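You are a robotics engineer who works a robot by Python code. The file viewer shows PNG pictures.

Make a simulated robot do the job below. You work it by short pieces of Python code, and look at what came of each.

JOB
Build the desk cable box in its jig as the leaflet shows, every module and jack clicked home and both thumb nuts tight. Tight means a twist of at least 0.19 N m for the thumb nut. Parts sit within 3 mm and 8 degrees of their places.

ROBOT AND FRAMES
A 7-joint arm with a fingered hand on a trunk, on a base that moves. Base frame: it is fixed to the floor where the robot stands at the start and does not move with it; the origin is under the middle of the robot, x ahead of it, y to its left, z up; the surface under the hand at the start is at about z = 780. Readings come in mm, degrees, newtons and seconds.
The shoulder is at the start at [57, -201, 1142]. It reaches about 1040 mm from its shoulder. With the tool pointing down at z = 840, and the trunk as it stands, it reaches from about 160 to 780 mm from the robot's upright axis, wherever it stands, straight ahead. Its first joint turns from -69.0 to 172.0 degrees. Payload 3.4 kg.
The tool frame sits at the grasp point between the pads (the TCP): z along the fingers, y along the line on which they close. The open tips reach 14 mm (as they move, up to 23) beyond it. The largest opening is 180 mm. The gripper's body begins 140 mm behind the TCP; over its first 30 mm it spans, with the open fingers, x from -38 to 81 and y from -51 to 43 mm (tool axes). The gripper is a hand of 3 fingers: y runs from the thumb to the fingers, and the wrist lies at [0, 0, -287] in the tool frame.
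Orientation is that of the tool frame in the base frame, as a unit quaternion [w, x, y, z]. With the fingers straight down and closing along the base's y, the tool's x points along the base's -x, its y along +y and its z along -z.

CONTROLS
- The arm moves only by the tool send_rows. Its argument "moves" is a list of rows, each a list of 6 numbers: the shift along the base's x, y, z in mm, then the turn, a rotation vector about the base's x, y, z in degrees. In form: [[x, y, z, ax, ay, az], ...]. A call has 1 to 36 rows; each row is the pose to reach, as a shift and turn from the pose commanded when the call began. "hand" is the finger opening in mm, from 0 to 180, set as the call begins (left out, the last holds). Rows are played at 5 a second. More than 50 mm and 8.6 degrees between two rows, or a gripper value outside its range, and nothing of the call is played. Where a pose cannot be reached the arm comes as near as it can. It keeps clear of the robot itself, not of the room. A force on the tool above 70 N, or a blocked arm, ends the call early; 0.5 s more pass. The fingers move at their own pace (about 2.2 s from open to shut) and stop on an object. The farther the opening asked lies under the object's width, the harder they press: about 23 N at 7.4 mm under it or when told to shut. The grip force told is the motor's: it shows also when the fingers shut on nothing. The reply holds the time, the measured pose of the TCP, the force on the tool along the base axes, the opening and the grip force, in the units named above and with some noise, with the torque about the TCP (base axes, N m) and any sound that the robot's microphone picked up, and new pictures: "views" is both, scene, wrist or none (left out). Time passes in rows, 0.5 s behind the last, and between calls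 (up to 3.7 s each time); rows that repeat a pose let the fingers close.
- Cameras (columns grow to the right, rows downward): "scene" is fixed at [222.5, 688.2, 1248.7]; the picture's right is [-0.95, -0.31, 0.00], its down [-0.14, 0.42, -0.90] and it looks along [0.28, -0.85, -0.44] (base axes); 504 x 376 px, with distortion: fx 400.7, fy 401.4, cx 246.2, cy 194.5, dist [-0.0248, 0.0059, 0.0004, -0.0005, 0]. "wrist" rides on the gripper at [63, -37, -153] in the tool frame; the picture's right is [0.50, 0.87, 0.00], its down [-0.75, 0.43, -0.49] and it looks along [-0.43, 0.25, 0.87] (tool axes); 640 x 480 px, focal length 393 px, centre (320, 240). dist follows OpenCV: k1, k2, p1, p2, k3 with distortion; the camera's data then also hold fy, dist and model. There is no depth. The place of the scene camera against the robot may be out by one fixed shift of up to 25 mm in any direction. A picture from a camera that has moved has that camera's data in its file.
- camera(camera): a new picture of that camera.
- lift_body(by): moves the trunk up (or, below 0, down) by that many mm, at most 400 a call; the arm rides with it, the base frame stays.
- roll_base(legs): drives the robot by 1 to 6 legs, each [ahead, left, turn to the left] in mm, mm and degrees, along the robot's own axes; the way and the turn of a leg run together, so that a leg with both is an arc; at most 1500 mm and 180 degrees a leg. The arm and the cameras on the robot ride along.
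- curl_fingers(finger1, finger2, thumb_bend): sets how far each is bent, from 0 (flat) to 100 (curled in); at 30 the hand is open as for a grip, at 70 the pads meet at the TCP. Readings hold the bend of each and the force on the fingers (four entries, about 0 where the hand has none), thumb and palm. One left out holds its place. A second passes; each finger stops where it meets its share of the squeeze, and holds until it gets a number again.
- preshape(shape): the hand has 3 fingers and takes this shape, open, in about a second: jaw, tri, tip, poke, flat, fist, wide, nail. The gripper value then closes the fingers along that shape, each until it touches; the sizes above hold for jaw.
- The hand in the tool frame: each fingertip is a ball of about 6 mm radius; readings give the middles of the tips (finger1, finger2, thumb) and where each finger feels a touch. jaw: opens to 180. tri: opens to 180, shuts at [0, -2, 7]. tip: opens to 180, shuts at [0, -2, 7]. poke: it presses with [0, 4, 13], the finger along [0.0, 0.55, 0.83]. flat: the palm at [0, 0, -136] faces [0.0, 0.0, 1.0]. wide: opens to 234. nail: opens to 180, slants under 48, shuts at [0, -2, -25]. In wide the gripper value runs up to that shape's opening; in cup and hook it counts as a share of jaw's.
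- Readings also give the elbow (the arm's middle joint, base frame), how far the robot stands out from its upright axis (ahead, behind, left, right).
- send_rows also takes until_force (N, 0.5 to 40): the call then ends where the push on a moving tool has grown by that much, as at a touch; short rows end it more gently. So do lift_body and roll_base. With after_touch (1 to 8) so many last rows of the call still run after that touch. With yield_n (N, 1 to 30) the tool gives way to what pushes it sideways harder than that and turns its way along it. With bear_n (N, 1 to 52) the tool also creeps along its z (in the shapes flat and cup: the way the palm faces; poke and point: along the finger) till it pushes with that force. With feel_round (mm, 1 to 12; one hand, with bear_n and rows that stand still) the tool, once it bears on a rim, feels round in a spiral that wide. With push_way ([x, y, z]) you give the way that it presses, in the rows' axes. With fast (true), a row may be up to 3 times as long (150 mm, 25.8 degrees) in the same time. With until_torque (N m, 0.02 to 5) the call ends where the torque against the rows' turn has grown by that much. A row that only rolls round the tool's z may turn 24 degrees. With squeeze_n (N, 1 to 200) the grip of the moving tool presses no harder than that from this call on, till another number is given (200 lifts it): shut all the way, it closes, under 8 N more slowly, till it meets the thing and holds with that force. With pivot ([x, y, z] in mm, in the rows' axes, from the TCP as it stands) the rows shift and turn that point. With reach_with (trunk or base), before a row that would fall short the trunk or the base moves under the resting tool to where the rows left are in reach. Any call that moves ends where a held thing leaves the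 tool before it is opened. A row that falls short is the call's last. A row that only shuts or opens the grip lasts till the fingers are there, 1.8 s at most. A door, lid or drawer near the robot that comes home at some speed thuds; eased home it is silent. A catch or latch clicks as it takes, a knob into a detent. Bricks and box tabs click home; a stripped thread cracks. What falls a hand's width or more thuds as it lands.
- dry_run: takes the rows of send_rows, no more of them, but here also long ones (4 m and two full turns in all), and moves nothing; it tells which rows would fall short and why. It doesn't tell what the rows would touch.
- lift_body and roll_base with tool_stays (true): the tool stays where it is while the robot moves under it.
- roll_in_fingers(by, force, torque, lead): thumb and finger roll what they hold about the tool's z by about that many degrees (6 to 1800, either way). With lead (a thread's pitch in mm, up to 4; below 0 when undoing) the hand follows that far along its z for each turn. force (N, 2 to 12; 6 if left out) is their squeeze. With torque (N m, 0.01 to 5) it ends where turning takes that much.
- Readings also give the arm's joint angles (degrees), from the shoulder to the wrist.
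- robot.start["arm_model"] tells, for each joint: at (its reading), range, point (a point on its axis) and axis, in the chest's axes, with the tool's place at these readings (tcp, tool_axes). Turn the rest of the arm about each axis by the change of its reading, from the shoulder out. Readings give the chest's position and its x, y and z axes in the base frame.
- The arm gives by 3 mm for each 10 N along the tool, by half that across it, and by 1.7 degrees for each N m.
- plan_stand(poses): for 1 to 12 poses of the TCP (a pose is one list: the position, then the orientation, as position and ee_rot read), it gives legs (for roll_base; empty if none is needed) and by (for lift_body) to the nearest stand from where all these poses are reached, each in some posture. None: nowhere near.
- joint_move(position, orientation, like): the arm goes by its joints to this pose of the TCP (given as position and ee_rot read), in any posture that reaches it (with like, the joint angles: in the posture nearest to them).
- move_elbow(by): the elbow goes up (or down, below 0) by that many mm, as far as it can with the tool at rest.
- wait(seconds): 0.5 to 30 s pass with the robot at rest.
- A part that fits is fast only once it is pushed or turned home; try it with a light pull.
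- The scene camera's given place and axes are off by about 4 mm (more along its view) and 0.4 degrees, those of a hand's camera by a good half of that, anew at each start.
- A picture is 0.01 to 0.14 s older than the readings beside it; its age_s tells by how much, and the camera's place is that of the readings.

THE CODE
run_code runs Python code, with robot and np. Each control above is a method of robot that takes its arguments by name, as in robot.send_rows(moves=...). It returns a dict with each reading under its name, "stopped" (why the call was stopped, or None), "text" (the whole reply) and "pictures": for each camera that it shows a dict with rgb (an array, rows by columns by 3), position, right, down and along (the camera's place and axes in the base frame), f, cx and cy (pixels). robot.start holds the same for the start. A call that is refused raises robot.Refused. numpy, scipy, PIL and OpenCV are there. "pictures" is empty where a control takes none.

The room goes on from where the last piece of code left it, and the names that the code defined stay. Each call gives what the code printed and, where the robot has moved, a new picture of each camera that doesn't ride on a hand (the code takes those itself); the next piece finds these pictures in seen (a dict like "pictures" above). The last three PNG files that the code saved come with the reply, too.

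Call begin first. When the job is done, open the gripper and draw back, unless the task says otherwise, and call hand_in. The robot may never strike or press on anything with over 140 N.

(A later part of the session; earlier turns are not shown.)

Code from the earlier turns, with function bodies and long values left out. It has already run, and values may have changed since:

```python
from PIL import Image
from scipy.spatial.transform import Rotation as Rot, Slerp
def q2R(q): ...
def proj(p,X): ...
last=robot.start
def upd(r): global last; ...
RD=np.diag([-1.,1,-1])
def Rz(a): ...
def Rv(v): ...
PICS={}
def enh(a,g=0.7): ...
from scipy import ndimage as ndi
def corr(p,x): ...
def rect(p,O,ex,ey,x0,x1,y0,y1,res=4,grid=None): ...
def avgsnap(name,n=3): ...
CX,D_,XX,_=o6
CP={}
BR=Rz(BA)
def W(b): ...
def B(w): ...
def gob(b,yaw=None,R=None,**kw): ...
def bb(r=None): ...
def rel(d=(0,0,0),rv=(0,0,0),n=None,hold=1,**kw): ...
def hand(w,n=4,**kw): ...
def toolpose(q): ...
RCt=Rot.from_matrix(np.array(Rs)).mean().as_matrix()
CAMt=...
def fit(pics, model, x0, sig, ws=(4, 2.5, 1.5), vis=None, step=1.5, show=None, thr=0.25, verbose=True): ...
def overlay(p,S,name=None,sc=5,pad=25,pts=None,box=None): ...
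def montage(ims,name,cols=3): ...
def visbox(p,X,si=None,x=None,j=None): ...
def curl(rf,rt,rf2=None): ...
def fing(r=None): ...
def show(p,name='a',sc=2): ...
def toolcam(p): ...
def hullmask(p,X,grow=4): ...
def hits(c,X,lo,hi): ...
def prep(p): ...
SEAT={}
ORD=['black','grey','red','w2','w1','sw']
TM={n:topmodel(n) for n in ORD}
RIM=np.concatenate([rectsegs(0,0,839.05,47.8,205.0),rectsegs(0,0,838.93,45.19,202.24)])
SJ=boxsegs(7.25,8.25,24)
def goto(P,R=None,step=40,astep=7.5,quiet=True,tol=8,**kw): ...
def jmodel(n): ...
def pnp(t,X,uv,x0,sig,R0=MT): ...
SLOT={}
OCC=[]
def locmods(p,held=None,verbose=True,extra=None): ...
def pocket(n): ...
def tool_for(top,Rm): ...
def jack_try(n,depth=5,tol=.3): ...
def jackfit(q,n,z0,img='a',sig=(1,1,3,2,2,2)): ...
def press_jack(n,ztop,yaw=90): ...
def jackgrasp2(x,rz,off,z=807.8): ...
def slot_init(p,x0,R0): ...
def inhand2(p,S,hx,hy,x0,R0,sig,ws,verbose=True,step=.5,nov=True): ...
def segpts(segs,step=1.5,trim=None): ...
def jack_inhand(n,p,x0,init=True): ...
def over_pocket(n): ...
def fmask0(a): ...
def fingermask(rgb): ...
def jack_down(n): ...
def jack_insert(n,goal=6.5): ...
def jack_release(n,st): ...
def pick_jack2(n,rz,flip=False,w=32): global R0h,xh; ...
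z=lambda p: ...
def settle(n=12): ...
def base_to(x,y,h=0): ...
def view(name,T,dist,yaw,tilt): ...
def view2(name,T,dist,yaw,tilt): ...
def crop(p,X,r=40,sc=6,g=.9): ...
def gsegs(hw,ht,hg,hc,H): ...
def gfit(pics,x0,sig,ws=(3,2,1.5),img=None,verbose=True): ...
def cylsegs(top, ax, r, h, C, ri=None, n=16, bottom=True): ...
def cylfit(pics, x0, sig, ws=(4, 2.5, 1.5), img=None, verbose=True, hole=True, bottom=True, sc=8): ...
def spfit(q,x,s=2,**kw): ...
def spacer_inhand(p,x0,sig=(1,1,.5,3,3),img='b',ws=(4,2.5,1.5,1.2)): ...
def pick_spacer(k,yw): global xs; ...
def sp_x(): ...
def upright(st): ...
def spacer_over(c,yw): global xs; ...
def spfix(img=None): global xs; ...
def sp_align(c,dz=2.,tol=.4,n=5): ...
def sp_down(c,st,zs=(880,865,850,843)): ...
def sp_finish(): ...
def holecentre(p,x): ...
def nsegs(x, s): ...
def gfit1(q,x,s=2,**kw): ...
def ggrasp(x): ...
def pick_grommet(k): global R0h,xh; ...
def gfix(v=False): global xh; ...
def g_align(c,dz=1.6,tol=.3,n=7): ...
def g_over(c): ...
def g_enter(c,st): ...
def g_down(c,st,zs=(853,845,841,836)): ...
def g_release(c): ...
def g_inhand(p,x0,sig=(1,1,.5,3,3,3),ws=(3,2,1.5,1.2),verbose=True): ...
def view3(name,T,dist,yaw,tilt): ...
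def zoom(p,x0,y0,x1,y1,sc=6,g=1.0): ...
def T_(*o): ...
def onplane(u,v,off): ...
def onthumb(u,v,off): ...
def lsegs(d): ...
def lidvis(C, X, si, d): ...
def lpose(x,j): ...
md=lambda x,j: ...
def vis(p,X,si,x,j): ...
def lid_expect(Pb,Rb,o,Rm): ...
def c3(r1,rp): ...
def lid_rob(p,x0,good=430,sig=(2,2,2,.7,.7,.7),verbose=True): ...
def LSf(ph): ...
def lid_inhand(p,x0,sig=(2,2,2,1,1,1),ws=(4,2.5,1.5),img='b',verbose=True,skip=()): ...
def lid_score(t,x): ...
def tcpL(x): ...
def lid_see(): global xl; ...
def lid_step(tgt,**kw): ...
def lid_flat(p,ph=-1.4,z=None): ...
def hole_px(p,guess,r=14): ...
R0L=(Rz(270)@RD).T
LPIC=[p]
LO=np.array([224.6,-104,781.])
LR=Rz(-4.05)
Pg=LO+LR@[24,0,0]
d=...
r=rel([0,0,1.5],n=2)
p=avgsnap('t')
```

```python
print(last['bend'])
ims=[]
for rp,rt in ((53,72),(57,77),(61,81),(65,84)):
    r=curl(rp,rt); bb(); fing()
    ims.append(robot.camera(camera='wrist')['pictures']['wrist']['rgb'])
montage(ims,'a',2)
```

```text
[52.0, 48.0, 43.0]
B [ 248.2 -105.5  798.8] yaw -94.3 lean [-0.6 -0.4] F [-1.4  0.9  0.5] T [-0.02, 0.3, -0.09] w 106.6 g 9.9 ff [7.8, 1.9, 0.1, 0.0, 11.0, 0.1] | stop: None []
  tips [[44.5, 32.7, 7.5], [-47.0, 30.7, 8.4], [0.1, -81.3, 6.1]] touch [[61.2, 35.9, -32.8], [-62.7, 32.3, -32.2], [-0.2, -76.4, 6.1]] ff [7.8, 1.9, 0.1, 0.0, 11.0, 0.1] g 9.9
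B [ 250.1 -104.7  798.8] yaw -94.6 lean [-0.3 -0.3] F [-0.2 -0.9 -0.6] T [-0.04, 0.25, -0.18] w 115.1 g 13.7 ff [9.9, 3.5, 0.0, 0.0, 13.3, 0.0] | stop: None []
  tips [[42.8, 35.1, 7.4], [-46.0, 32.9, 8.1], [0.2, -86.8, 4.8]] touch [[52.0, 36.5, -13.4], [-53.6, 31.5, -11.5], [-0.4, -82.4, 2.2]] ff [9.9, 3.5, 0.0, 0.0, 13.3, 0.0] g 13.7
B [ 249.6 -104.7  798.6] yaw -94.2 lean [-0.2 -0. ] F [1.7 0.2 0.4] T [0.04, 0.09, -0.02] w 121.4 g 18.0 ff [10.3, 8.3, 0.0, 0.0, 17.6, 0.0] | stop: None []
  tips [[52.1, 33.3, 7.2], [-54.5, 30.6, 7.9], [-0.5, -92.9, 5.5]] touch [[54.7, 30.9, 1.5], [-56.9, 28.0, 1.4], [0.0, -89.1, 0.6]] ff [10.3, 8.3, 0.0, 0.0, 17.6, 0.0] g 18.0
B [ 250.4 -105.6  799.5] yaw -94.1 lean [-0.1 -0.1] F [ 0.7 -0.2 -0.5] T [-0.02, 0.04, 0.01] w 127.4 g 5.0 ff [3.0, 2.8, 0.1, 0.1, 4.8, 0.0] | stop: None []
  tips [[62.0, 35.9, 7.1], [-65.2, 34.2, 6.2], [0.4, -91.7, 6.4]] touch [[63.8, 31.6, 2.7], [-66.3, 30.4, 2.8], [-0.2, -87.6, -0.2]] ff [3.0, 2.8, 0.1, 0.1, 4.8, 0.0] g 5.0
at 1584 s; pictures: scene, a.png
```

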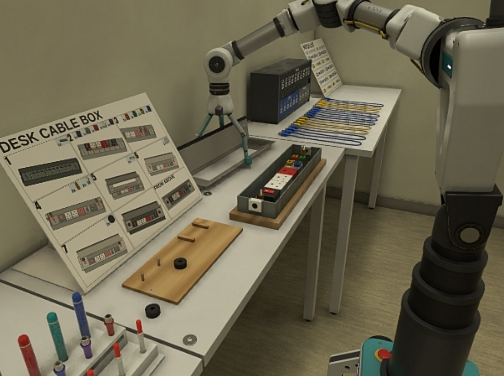

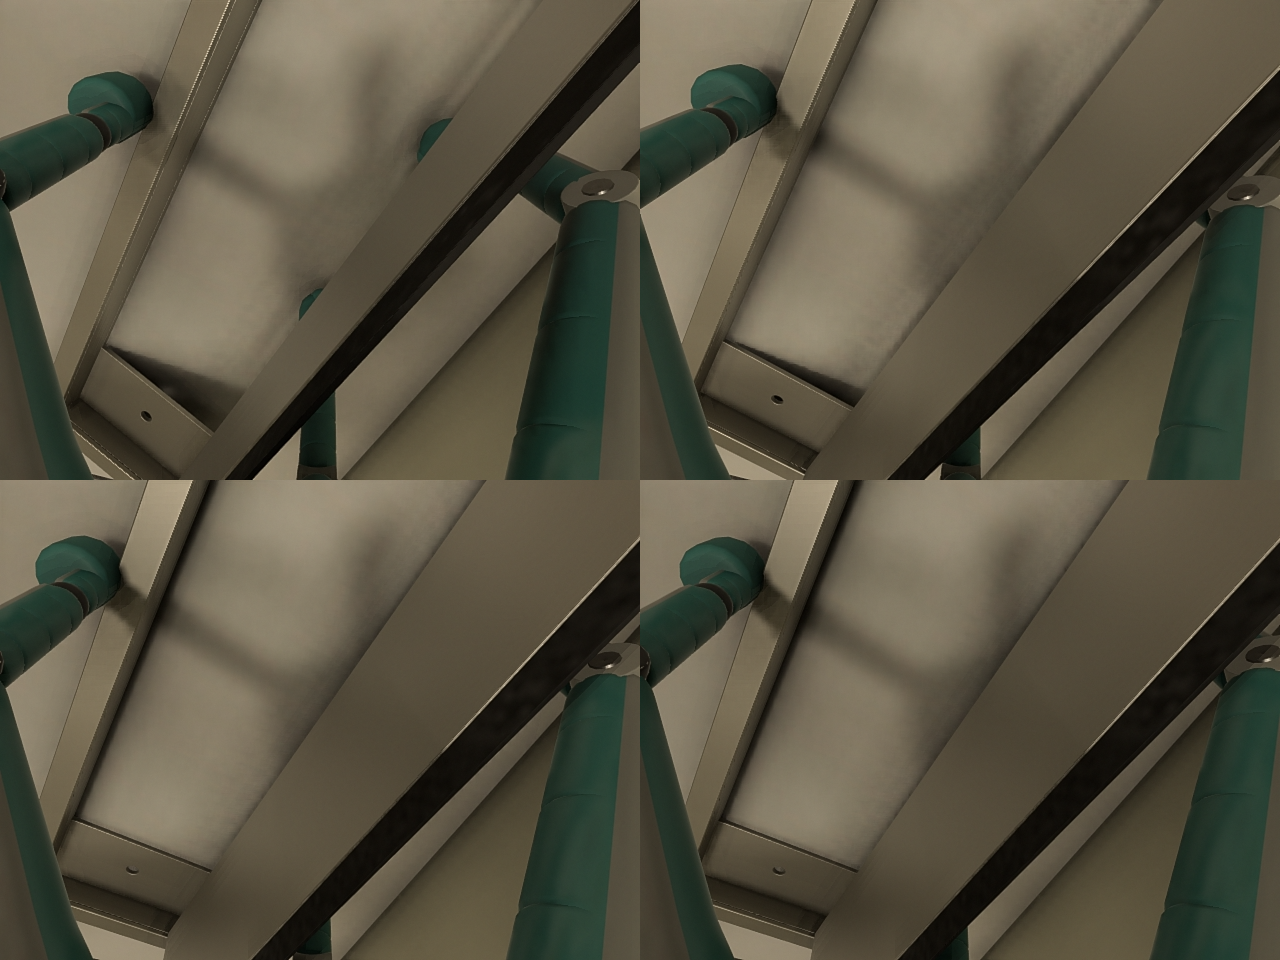

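```python
r=curl(64,82); bb(); fing()
for i in range(3): upd(robot.wait(seconds=1)); fing()
p=avgsnap('t'); LPIC.append(p); xl=lid_flat(p,-2); h0=hole_px(p,(146,393)); print(h0)
def lifttest(n,dz=1.5,zmax=9):
    for i in range(n):
        r=rel([0,0,dz],n=2,hold=3); fing()
        p=robot.camera(camera='wrist')['pictures']['wrist']; print('   z',r['position'][2],'mean',np.array(r['mean force'])@BR,'T',np.round(np.array(r['torque'])@BR,2).tolist(),'hole',hole_px(p,h0),r['stopped'])
        if r['stopped'] or not r['touch'] or max(t_[2] for t_ in r['touch'] if t_)>zmax: break
    show(p)
if last['finger forces'][4]>6: lifttest(7)
```

```text
B [ 250.3 -105.9  799.5] yaw -94.5 lean [ 0.  -0.2] F [-0.6 -0.4 -0.1] T [-0.02, 0.07, -0.19] w 120.3 g 16.1 ff [11.2, 4.3, 0.0, 0.0, 15.2, 0.0] | stop: None []
  tips [[52.9, 37.3, 8.0], [-50.2, 38.8, 6.7], [-0.1, -87.6, 7.2]] touch [[55.3, 32.9, 2.8], [-51.7, 34.3, 2.4], [0.1, -84.0, 1.6]] ff [11.2, 4.3, 0.0, 0.0, 15.2, 0.0] g 16.1
  tips [[52.9, 37.3, 8.0], [-50.2, 38.8, 6.7], [-0.1, -87.6, 7.2]] touch [[54.2, 34.3, 3.3], [-51.6, 35.2, 3.0], [0.6, -84.3, 0.8]] ff [11.2, 4.3, 0.1, 0.1, 15.3, 0.0] g 15.5
  tips [[52.9, 37.3, 8.0], [-50.2, 38.8, 6.7], [-0.1, -87.6, 7.2]] touch [[55.2, 33.7, 2.9], [-52.1, 35.5, 2.2], [0.4, -83.9, 1.2]] ff [11.2, 4.3, 0.0, 0.0, 15.3, 0.1] g 15.6
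  tips [[52.9, 37.3, 8.0], [-50.2, 38.8, 6.7], [-0.1, -87.6, 7.2]] touch [[54.5, 34.1, 3.5], [-52.6, 35.0, 3.3], [-0.3, -83.8, 0.5]] ff [11.2, 4.2, 0.1, 0.0, 15.3, 0.1] g 15.1
score 504 [-1.44, -24.75, 17.47, 0.01, 0.18, -0.73, -2.15] tcp in lid [24.8  1.2 17.5] origin [ 225.5 -105.4  781.9]
[150.8 395.2]
  tips [[53.0, 36.1, 8.3], [-48.8, 40.1, 7.3], [-0.1, -87.6, 7.2]] touch [[53.9, 33.3, 3.4], [-50.0, 35.6, 2.5], [-0.3, -84.1, 2.2]] ff [10.6, 5.2, 0.0, 0.0, 15.4, 0.0] g 15.0
   z 801.2 mean [ 0.  -0.1 -2.8] T [-0.04, 0.01, -0.02] hole [156.2 394.6] None
  tips [[53.0, 36.1, 8.3], [-47.3, 39.4, 6.6], [-0.1, -87.6, 7.2]] touch [[53.6, 33.1, 2.8], [-49.5, 36.0, 4.8], [-0.2, -83.8, 1.6]] ff [10.3, 5.3, 0.0, 0.0, 15.5, 0.0] g 15.3
   z 801.3 mean [-0.3 -0.3 -4.2] T [-0.03, 0.02, 0.0] hole [156.9 393.7] None
  tips [[53.0, 36.1, 8.3], [-47.3, 39.4, 6.6], [-0.1, -87.6, 7.2]] touch [[54.1, 33.1, 3.8], [-51.3, 36.0, 3.3], [0.7, -84.4, 2.0]] ff [10.4, 5.4, 0.0, 0.1, 15.5, 0.0] g 15.8
   z 803.9 mean [ 0.1 -0.  -4.8] T [-0.01, -0.0, -0.01] hole [158.6 392. ] None
  tips [[53.0, 36.1, 8.3], [-47.3, 39.4, 6.6], [-0.1, -87.6, 7.2]] touch [[53.3, 33.4, 2.9], [-50.6, 36.7, 4.6], [0.5, -84.1, 1.9]] ff [10.5, 5.4, 0.1, 0.0, 15.5, 0.0] g 16.2
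   z 804.4 mean [ 0.1  0.3 -4.6] T [0.02, -0.04, 0.0] hole [158.9 391.7] None
  tips [[53.0, 36.1, 8.3], [-47.3, 39.4, 6.6], [-0.1, -87.6, 7.2]] touch [[53.8, 32.8, 3.3], [-50.3, 35.9, 3.8], [0.1, -84.8, 1.9]] ff [10.4, 5.4, 0.1, 0.1, 15.5, 0.0] g 16.0
   z 805.6 mean [ 0.1  0.1 -4.3] T [0.01, 0.01, 0.01] hole [159.1 391.4] None
  tips [[53.0, 36.1, 8.3], [-47.3, 39.4, 6.6], [-0.1, -87.6, 7.2]] touch [[54.0, 33.2, 2.7], [-49.8, 36.2, 4.3], [0.6, -82.7, 2.0]] ff [10.4, 5.4, 0.0, 0.1, 15.5, 0.0] g 15.0
   z 805.7 mean [ 0.2 -0.2 -4.5] T [-0.03, -0.03, 0.01] hole [159.1 391.3] None
  tips [[53.0, 36.1, 8.3], [-47.3, 39.4, 6.6], [-0.1, -87.6, 7.2]] touch [[54.2, 33.2, 2.7], [-49.9, 36.7, 4.0], [0.6, -84.5, 2.5]] ff [10.3, 5.4, 0.0, 0.0, 15.5, 0.0] g 15.7
   z 808.2 mean [-0.   0.3 -4.1] T [0.0, -0.01, -0.02] hole [159.1 391.3] None
at 1596 s; pictures: scene, b.png, a.png
```

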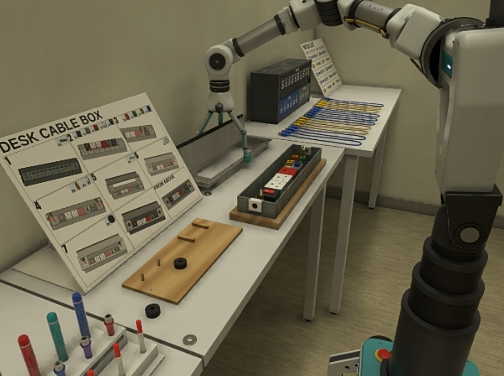

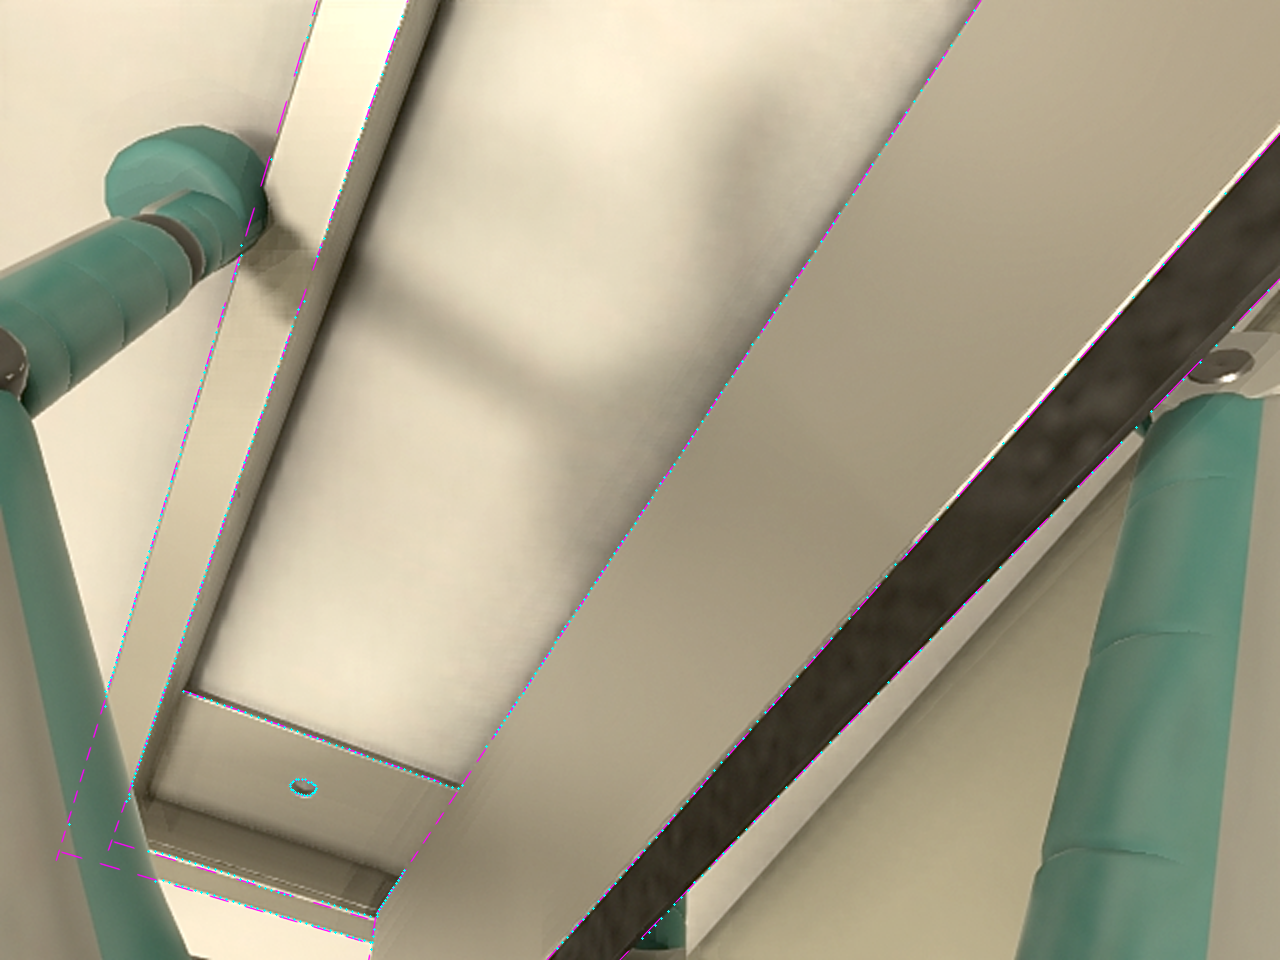

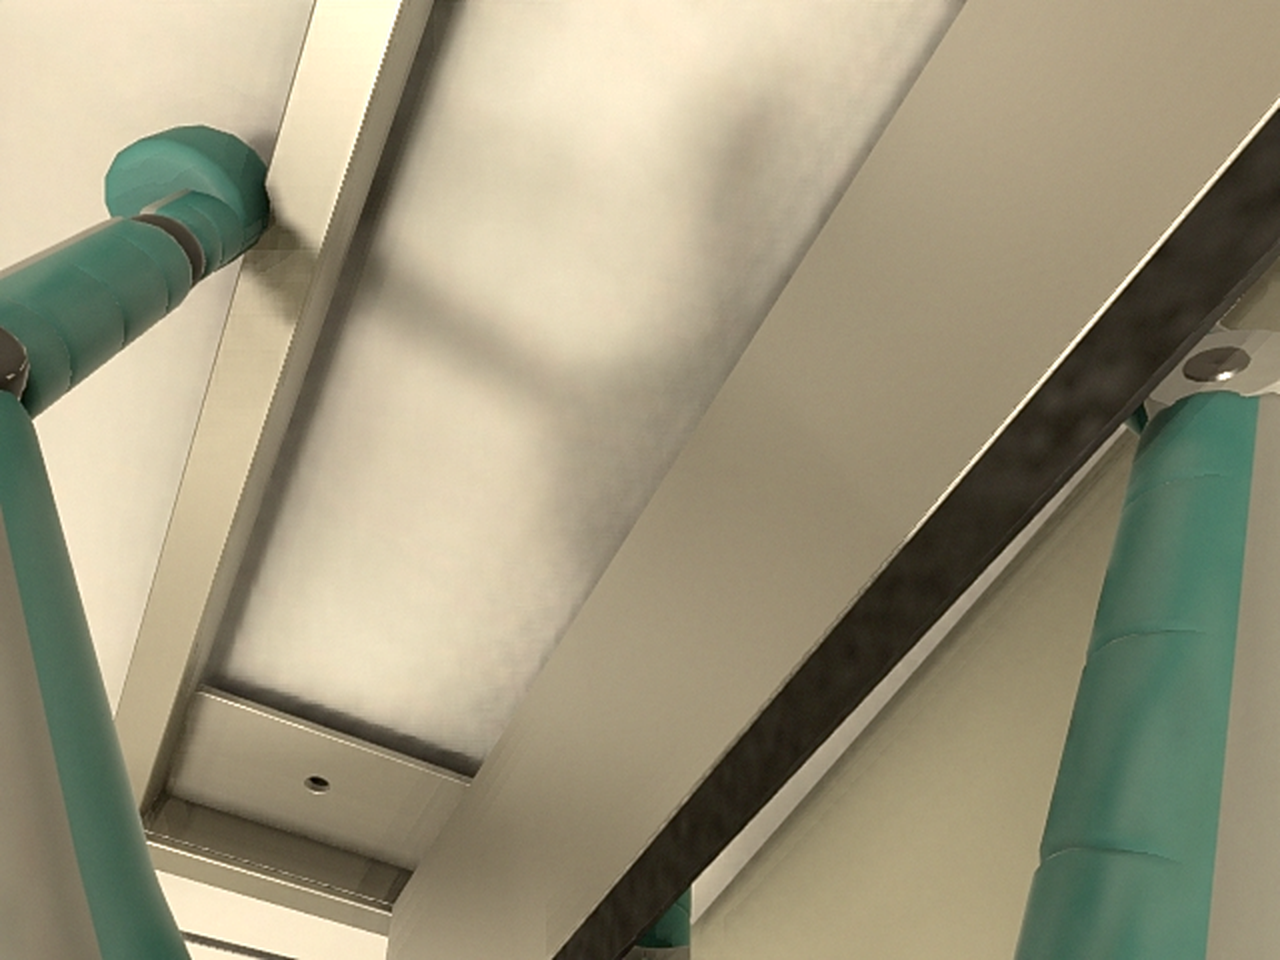

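```python
h0=np.array([159,391.])
def chk():
    p=avgsnap('t'); print('  hole',np.round(hole_px(p,h0),2).tolist(),'mean',np.array(last['mean force'])@BR); fing(); return p
chk(); upd(robot.wait(seconds=10)); chk()
r=rel([0,0,6],n=3); r=rel([-20,0,0],n=5); bb(); p=chk()
xl=lid_inhand(p,np.r_[xl[:5],-2.3,-2],(2,2,2,1,1,2,.3),ws=(6,4,2.5,1.5)); print(tcpL(xl),lid_score(toolcam(p),xl))
```

```text
hole [159.1, 391.28] mean [-0.1  0.1 -4. ]
  tips [[53.0, 36.1, 8.3], [-47.3, 39.4, 6.6], [-0.1, -87.6, 7.2]] touch [[54.1, 33.3, 3.0], [-49.0, 35.6, 4.4], [0.4, -84.5, 2.1]] ff [10.3, 5.3, 0.1, 0.1, 15.6, 0.0] g 15.6
  hole [159.1, 391.26] mean [-0.1 -0.2 -4.5]
  tips [[53.0, 36.1, 8.3], [-47.3, 39.4, 6.6], [-0.1, -87.6, 7.2]] touch [[54.5, 33.8, 2.7], [-51.0, 35.3, 3.2], [0.4, -83.5, 2.2]] ff [10.4, 5.4, 0.0, 0.0, 15.5, 0.0] g 15.6
B [ 228.4 -105.1  815.7] yaw -94.3 lean [0.2 0. ] F [-1.1  0.6 -4. ] T [-0.03, -0.01, -0.04] w 118.7 g 15.9 ff [10.3, 5.5, 0.0, 0.1, 15.5, 0.0] | stop: None []
  hole [159.29, 391.25] mean [-0.2  0.1 -4.4]
  tips [[53.3, 34.5, 8.0], [-47.3, 39.4, 6.6], [-0.1, -87.6, 7.2]] touch [[54.6, 33.1, 3.6], [-49.9, 36.0, 4.0], [-0.2, -83.9, 2.5]] ff [10.3, 5.2, 0.1, 0.0, 15.5, 0.0] g 15.9
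fit [2.28, -24.78, 18.29, -0.56, 0.52, -1.93, -1.67] n 571 med 0.15 sd [0.1, 0.01, 0.05, 0.07, 0.02, 0.01, 0.06]
[24.9 -3.  18.1] 480
at 1611 s; pictures: scene, b.png
```

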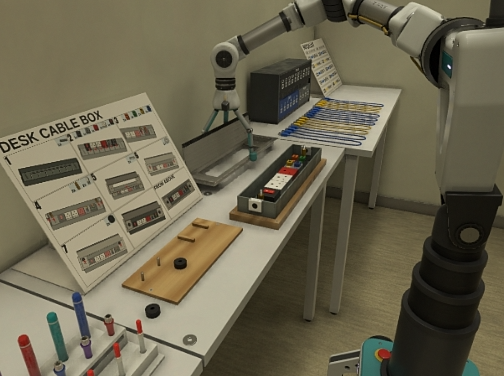

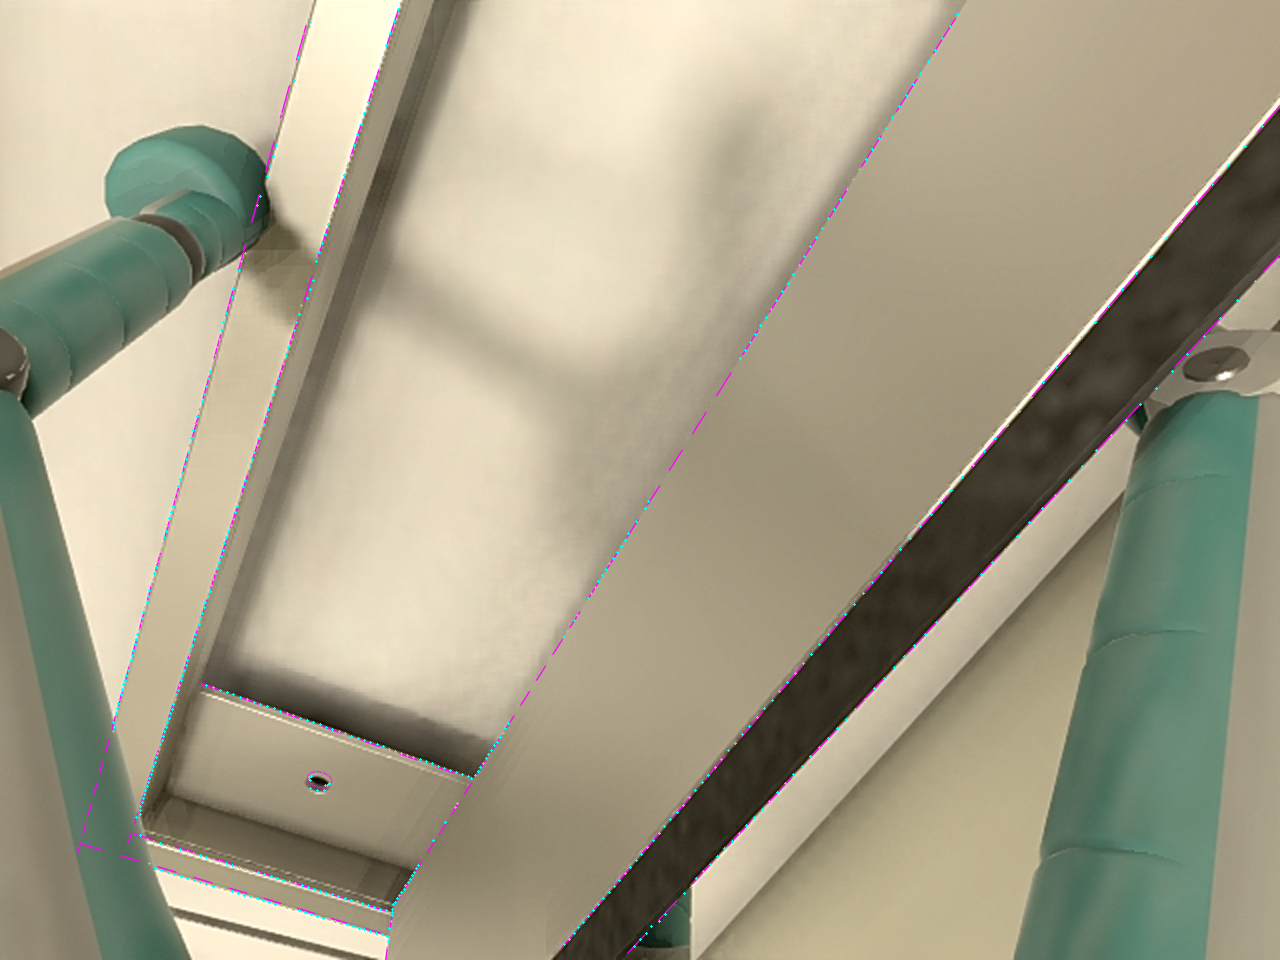

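```python
p=PICS['t']; PICS['lid0']=p
Image.fromarray(zoom(p,60,330,250,480,7)).save('a.png')
t=toolcam(p); Rl=Rv(xl[3:6])@R0L
im=rect(t,xl[:3]+Rl@[0,0,2.5],Rl[:,0],Rl[:,1],-20,20,-195,-140,res=14,grid=5); Image.fromarray(enh(im,1.3)).save('c.png')
print(RIM.shape,ORD,{k:v.shape for k,v in TM.items()})
```

```text
(8, 2, 3) ['black', 'grey', 'red', 'w2', 'w1', 'sw'] {'black': (28, 2, 3), 'grey': (28, 2, 3), 'red': (28, 2, 3), 'w2': (28, 2, 3), 'w1': (28, 2, 3), 'sw': (8, 2, 3)}
at 1611 s; pictures: a.png, c.png
```

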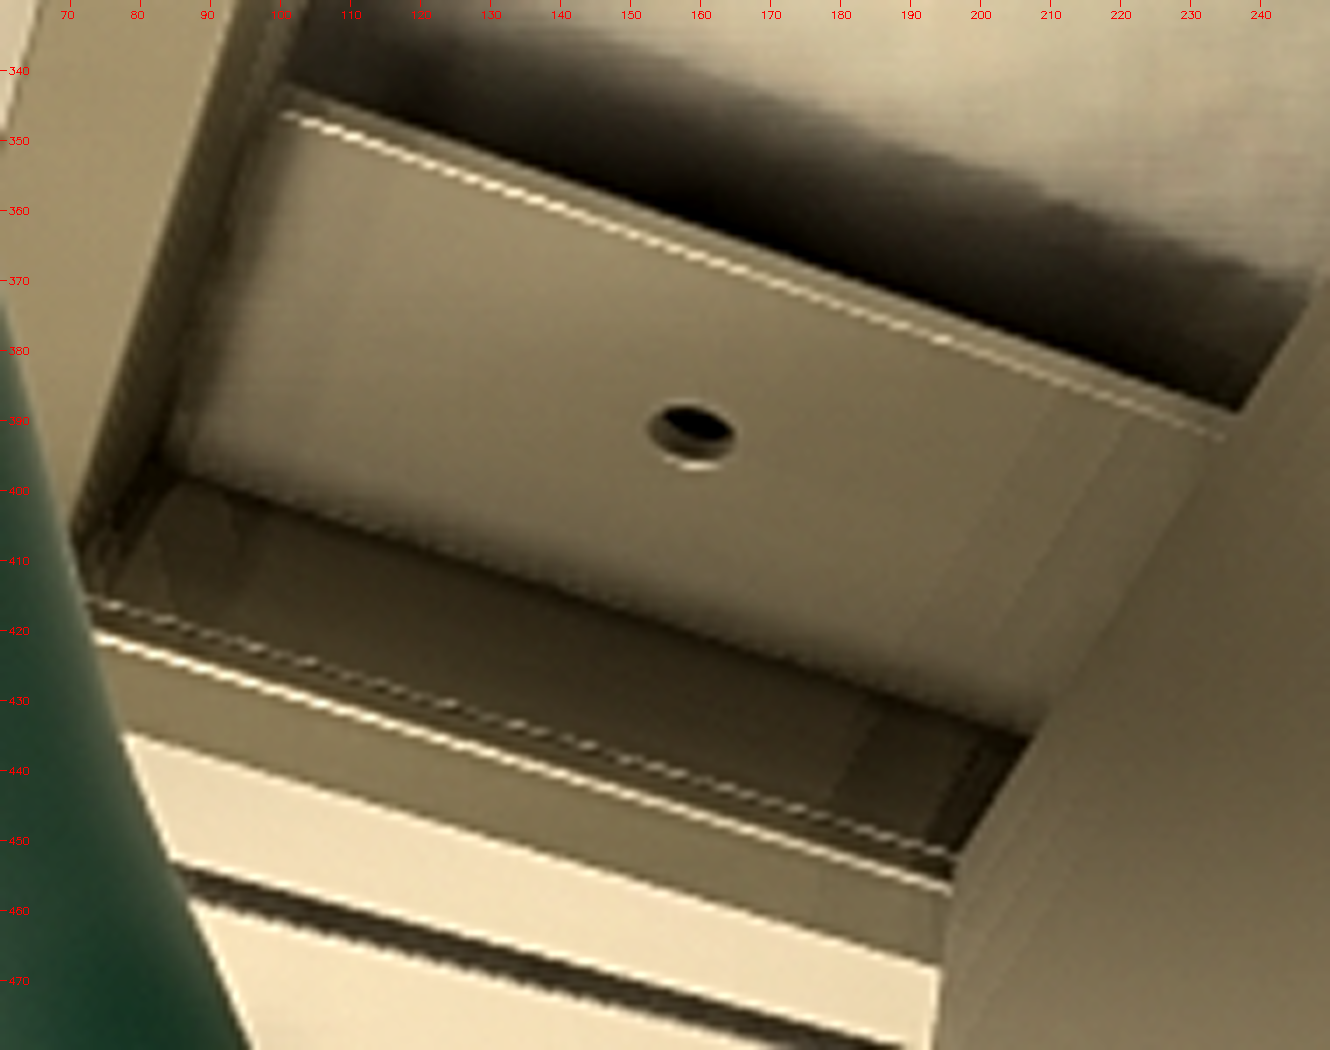

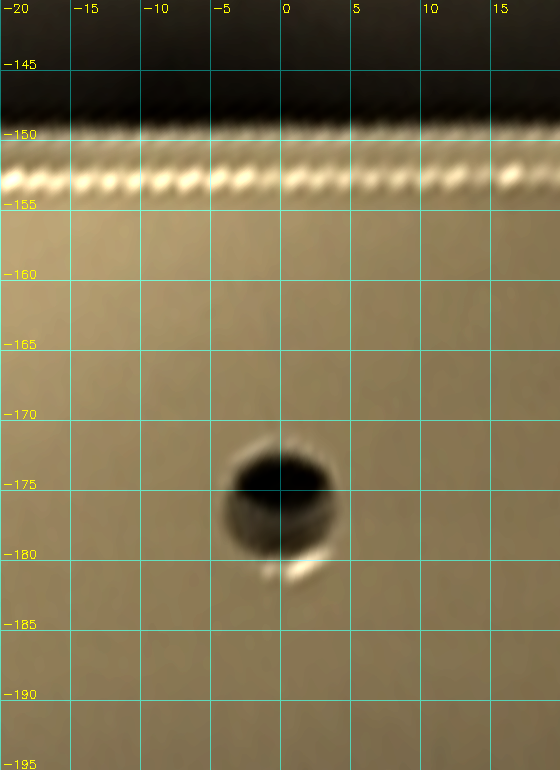

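```python
LD=np.array([58.3,215.6,45.0,202.4,20,3.0,150.3,4.0,39.4,19.3,52.2,92,200,55.6,102.3]); LS=lsegs(LD); LS[8:10,:,2]=0
SK=tuple(range(15,39))+(6,4)
x0=xl.copy(); x0[:3]+=Rl@[0,-2,0]
xl=lid_inhand(p,x0,(2,2,2,1,1,2,.5),ws=(2.5,1.5,1.2),skip=SK); print(tcpL(xl),lid_score(toolcam(p),xl))
Rl=Rv(xl[3:6])@R0L
im=rect(t,xl[:3]+Rl@[0,0,3],Rl[:,0],Rl[:,1],-50,40,-222,-140,res=10,grid=5); Image.fromarray(enh(im,1.1)).save('c.png')
def lidmask(p,x):
    t=toolcam(p); Rl=Rv(x[3:6])@R0L; m=np.zeros((480,640),bool)
    def hull(prof,y0,y1):
        X=np.array([[a,y,b] for a,b in prof for y in (y0,y1)],float)@Rl.T+x[:3]; return hullmask(t,X,3)
    for y0,y1 in ((-216,0),(0,70),(70,110)):
        m|=hull([(-58.5,20),(-58.5,17),(-47.5,0),(-45,0),(-45,20)],y0,y1)
        m|=hull([(58.5,20),(58.5,17),(47.5,0),(45,0),(39,19)],y0,y1)
        m|=hull([(39,19),(42,19),(48,103),(57,103)],y0,y1)
    m|=hull([(-47,0),(47,0),(-47,3),(47,3)],-205,-150); m|=hull([(-58,20),(58,20),(-47,0),(47,0)],-216,-202)
    return m
def locm(p,mask,verbose=True):
    Rc=np.stack([p['right'],p['down'],p['along']],1); Rt=Rc@RCt.T
    c0=(p['position']+np.array(p['state']['position'])+Rt@CAMt)/2
    S=np.concatenate([RIM]+[TM[n]@Rv(SEAT[n][3:]).T+SEAT[n][:3] for n in ORD[:5]]+[np.concatenate([SJ[:4],SLOT[n]])@Rv(JF[n][3:]).T+JF[n][:3] for n in JF]); nb=len(S)-32
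    SW=W(S); best=None
    for k,dd in enumerate(([0,0,0],[1.2,0,0],[-1.2,0,0],[0,1.2,0],[0,-1.2,0])):
        pp=dict(p); pp['position']=c0+BR@dd; q=prep(corr(pp,CX)); q['mask']=ndi.binary_dilation(q['mask'],iterations=2)|mask
        C=q['position']
        def vis(p_,X,si,x,j):
            Xb=B(X); v=visbox(p_,X)&~((si<8)&(abs(Xb[:,0])<17))
            for lo,hi in OCC: v&=~hits(B(C),Xb,lo,hi)|(si>=nb)
            return v
        md=lambda x,j:(SW-C-x[:3])@Rv(x[3:6])+C
        x=fit([q],md,np.zeros(6),[.6,.6,.6,.05,.05,.15],ws=(3,2,1.5),vis=vis,step=2,verbose=False)
        o=dict(q);o['position']=C+x[:3];Rr=Rv(x[3:6])
        for kk in ('right','down','along'): o[kk]=Rr@q[kk]
        si,t,m,nrm,w=fit.data[0]; X=SW[si,0]+(SW[si,1]-SW[si,0])*t[:,None]
        sc=(abs(((proj(o,X)-m)*nrm).sum(1))<.45).sum()
        if best is None or sc>best[0]: best=(sc,o,m,len(si))
        if best[0]>.75*best[3]: break
    o=best[1]; locm.pts=best[2]; locm.S=SW
    if verbose or best[0]<.6*best[3]: print('loc inliers',best[0],best[3],'shift',o['position']-corr(p,CX)['position'])
    return o
JF={n:jackfit([CP[k] for k in ('G1','G2','G3')],n,832,img=None) for n in ('green','orange','blue','yellow')}
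```

```text
fit [-0.02, -24.78, 18.41, -0.27, 0.63, -1.94, -1.82] n 521 med 0.13 sd [0.08, 0.01, 0.05, 0.06, 0.01, 0.01, 0.06]
[24.9 -0.6 18.3] 512
fit [-11.54, -122.38, 831.91, 0.42, 1.26, 1.24] n 238 med 0.13 sd [0.03, 0.04, 0.06, 0.48, 0.53, 0.27]
fit [11.48, -122.31, 831.8, 0.57, 0.57, -0.22] n 228 med 0.11 sd [0.03, 0.04, 0.06, 0.46, 0.52, 0.27]
fit [-11.34, -73.61, 831.96, 0.73, 1.04, 1.39] n 233 med 0.14 sd [0.03, 0.05, 0.06, 0.42, 0.48, 0.32]
fit [11.15, -73.14, 832.4, 0.96, -0.28, 0.53] n 233 med 0.14 sd [0.03, 0.05, 0.06, 0.42, 0.52, 0.31]
at 1611 s; pictures: b.png, c.png
```

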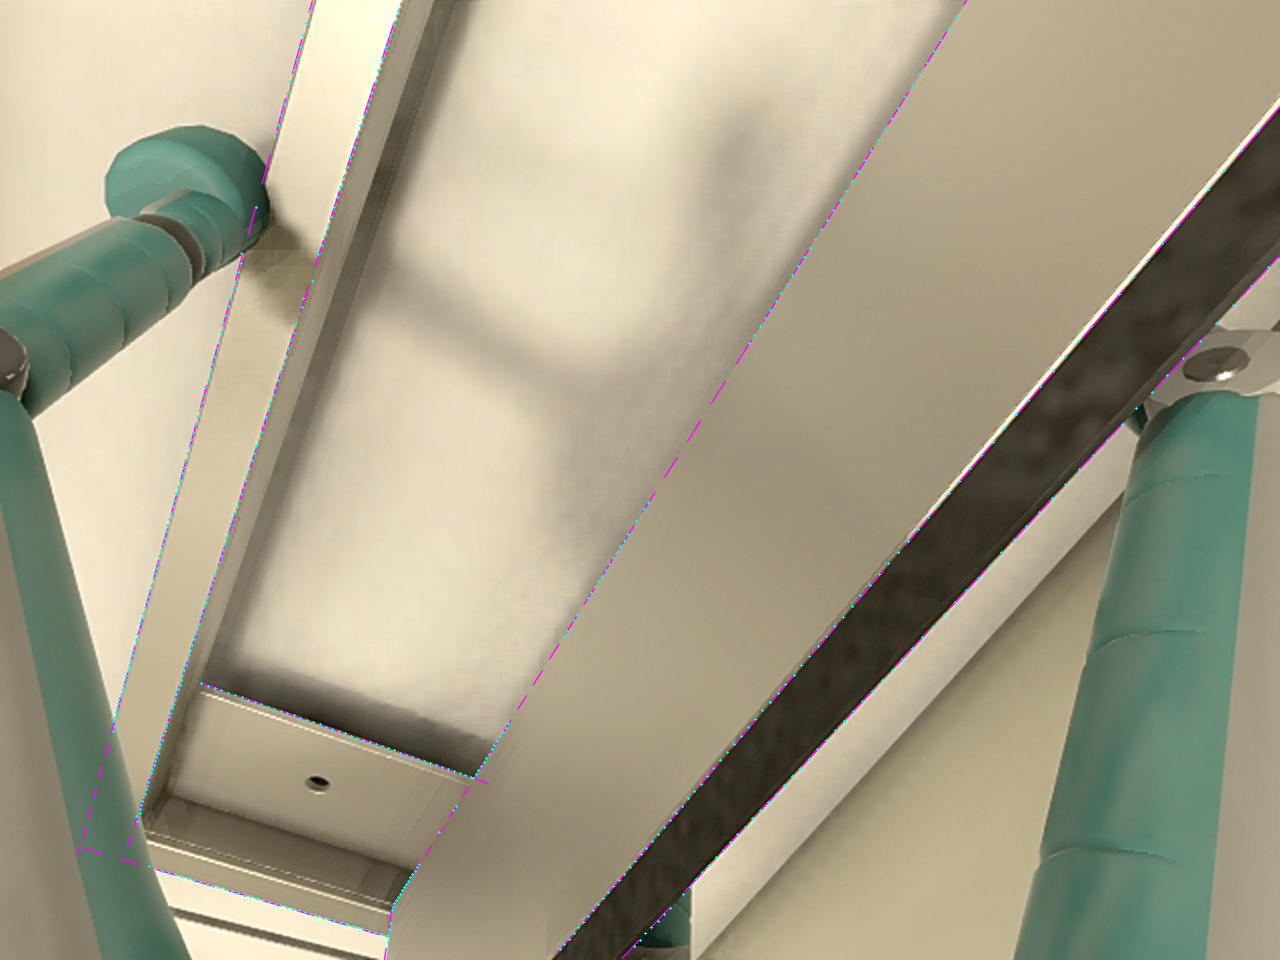

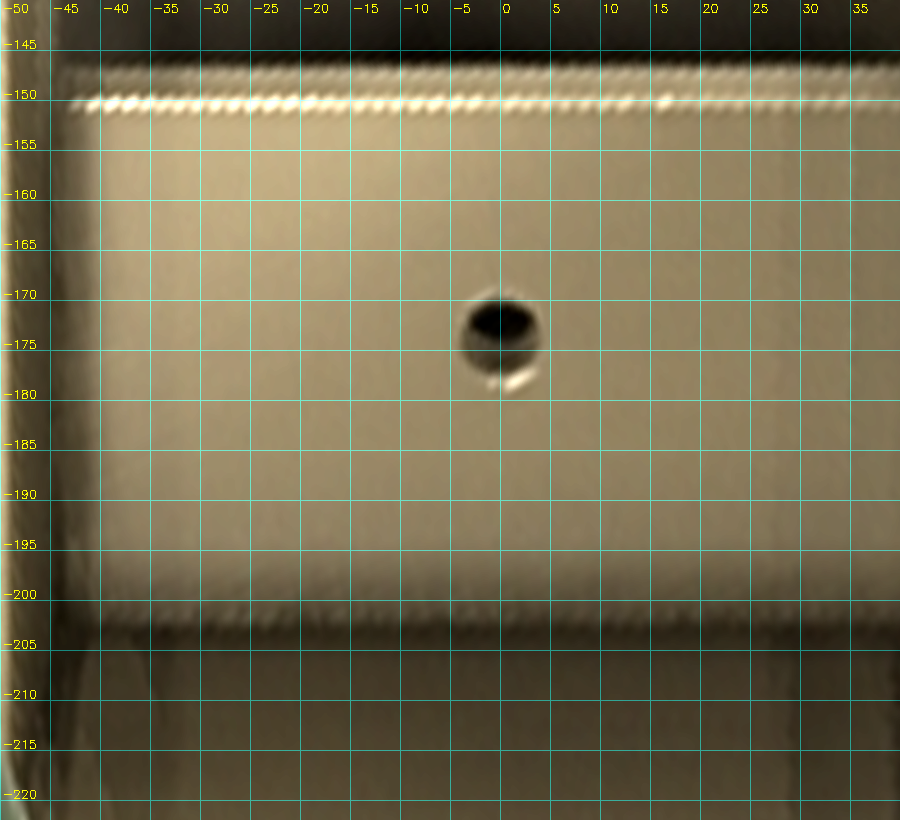

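```python
def lidfix(vision=True,img=False):
    global xl
    p=avgsnap('t'); x0=xl.copy()
    xl=lid_inhand(p,x0,(1,1,1,.3,.5,1,.1),ws=(3,1.5,1.2),skip=SK,verbose=False,img='b' if img else None); sc=lid_score(toolcam(p),xl)
    if vision:
        q=locm(p,lidmask(p,xl),verbose=img); P,R=toolpose(q)
    else: q=corr(p,CX); P,R=np.array(last['position']),q2R(last['ee_rot'])
    Pb=B(P); Rb=BR.T@R; o=Pb+Rb@xl[:3]; Rm=Rb@Rv(xl[3:6])@R0L
    st=dict(q=q,Pb=Pb,Rb=Rb,o=o,Rm=Rm,hR=o+Rm@[0,-174,0],hL=o+Rm@[0,174,0])
    print('hR',np.round(st['hR'],2).tolist(),'hL',np.round(st['hL'],2).tolist(),'rot',np.round(Rot.from_matrix(Rm).as_rotvec(degrees=True),2).tolist(),'| xl',np.round(xl[:6],2).tolist(),sc,'| read',B(last['position']),'F',np.array(last['mean force'])@BR,'T',np.round(np.array(last['torque'])@BR,2).tolist(),'ff',[last['finger forces'][i] for i in (0,1,4)])
    if img and vision: overlay(q,locm.S[:8],'a',sc=2,box=(0,0,640,480),pts=locm.pts)
    return st
def lidmove(st,hR,pitch=0,yaw=0,gain=1,step=3,rot=True,**kw):
    Rt=Rz(yaw)@Rv([pitch,0,0]) if rot else st['Rm']; dR=Rt@st['Rm'].T
    Pn=np.array(hR,float)+dR@(st['Pb']-st['hR']); d=(Pn-st['Pb'])*gain; rv=Rot.from_matrix(dR).as_rotvec(degrees=True)*gain
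    return rel(d,rv,n=int(min(34,max(2,np.linalg.norm(d)/step,np.linalg.norm(rv)/.5))),**kw)
st=lidfix(False)
r=rel([0,0,885-st['o'][2]],n=16); bb(); st=lidfix(False)
r=rel([60-st['o'][0],0,0],n=20); bb(); st=lidfix(False)
r=lidmove(st,[0,-174,882],step=7); bb(); st=lidfix(True,True)
```

```text
hR [196.58, -277.34, 795.56] hL [210.71, 70.36, 798.41] rot [0.46, -0.3, -2.33] | xl [-0.02, -24.78, 18.41, -0.27, 0.64, -1.94] 518 | read [ 228.4 -105.3  815.4] F [-0.1 -0.2 -4.6] T [-0.0, -0.05, -0.01] ff [10.4, 5.4, 15.5]
B [ 230.2 -106.5  904.6] yaw -94.3 lean [0. 0.] F [-0.4 -1.  -4.1] T [-0.02, -0.05, -0.01] w 118.7 g 16.0 ff [10.3, 5.5, 0.1, 0.1, 15.5, 0.0] | stop: None []
hR [198.83, -278.87, 884.45] hL [212.25, 68.85, 888.05] rot [0.59, -0.35, -2.21] | xl [-0.15, -24.76, 18.55, -0.31, 0.76, -2.05] 534 | read [ 230.2 -106.6  904.8] F [-0.1 -0.2 -4.3] T [0.04, 0.01, 0.01] ff [10.3, 5.5, 15.6]
B [  83.5 -104.8  904.3] yaw -94.3 lean [ 0.1 -0.1] F [ 0.5 -1.5 -4.5] T [-0.03, -0.06, -0.04] w 118.3 g 15.2 ff [10.2, 5.6, 0.1, 0.0, 15.5, 0.0] | stop: None []
hR [52.46, -277.07, 883.16] hL [65.07, 70.66, 888.08] rot [0.8, -0.41, -2.08] | xl [-0.24, -24.75, 18.67, -0.37, 0.98, -2.19] 526 | read [  83.5 -104.8  904.3] F [ 0.1 -0.2 -4.2] T [-0.03, -0.04, 0.03] ff [10.2, 5.7, 15.4]
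B [ 24.9  -0.8 899.8] yaw -92.2 lean [-0.3 -0.8] F [-1.   0.3 -3.8] T [-0.01, -0.01, 0.01] w 118.0 g 15.5 ff [10.1, 5.6, 0.0, 0.0, 15.5, 0.0] | stop: None []
loc inliers 1193 1267 shift [ 1.  -1.2  0.3]
hR [0.6, -174.88, 879.91] hL [0.66, 173.12, 881.6] rot [0.28, -0.1, -0.01] | xl [-0.13, -24.73, 18.83, -0.33, 1.06, -2.23] 476 | read [ 24.9  -0.8 899.8] F [ 0.2 -0.2 -4.4] T [0.01, 0.0, 0.01] ff [10.2, 5.6, 15.5]
at 1625 s; pictures: scene, b.png, a.png
```

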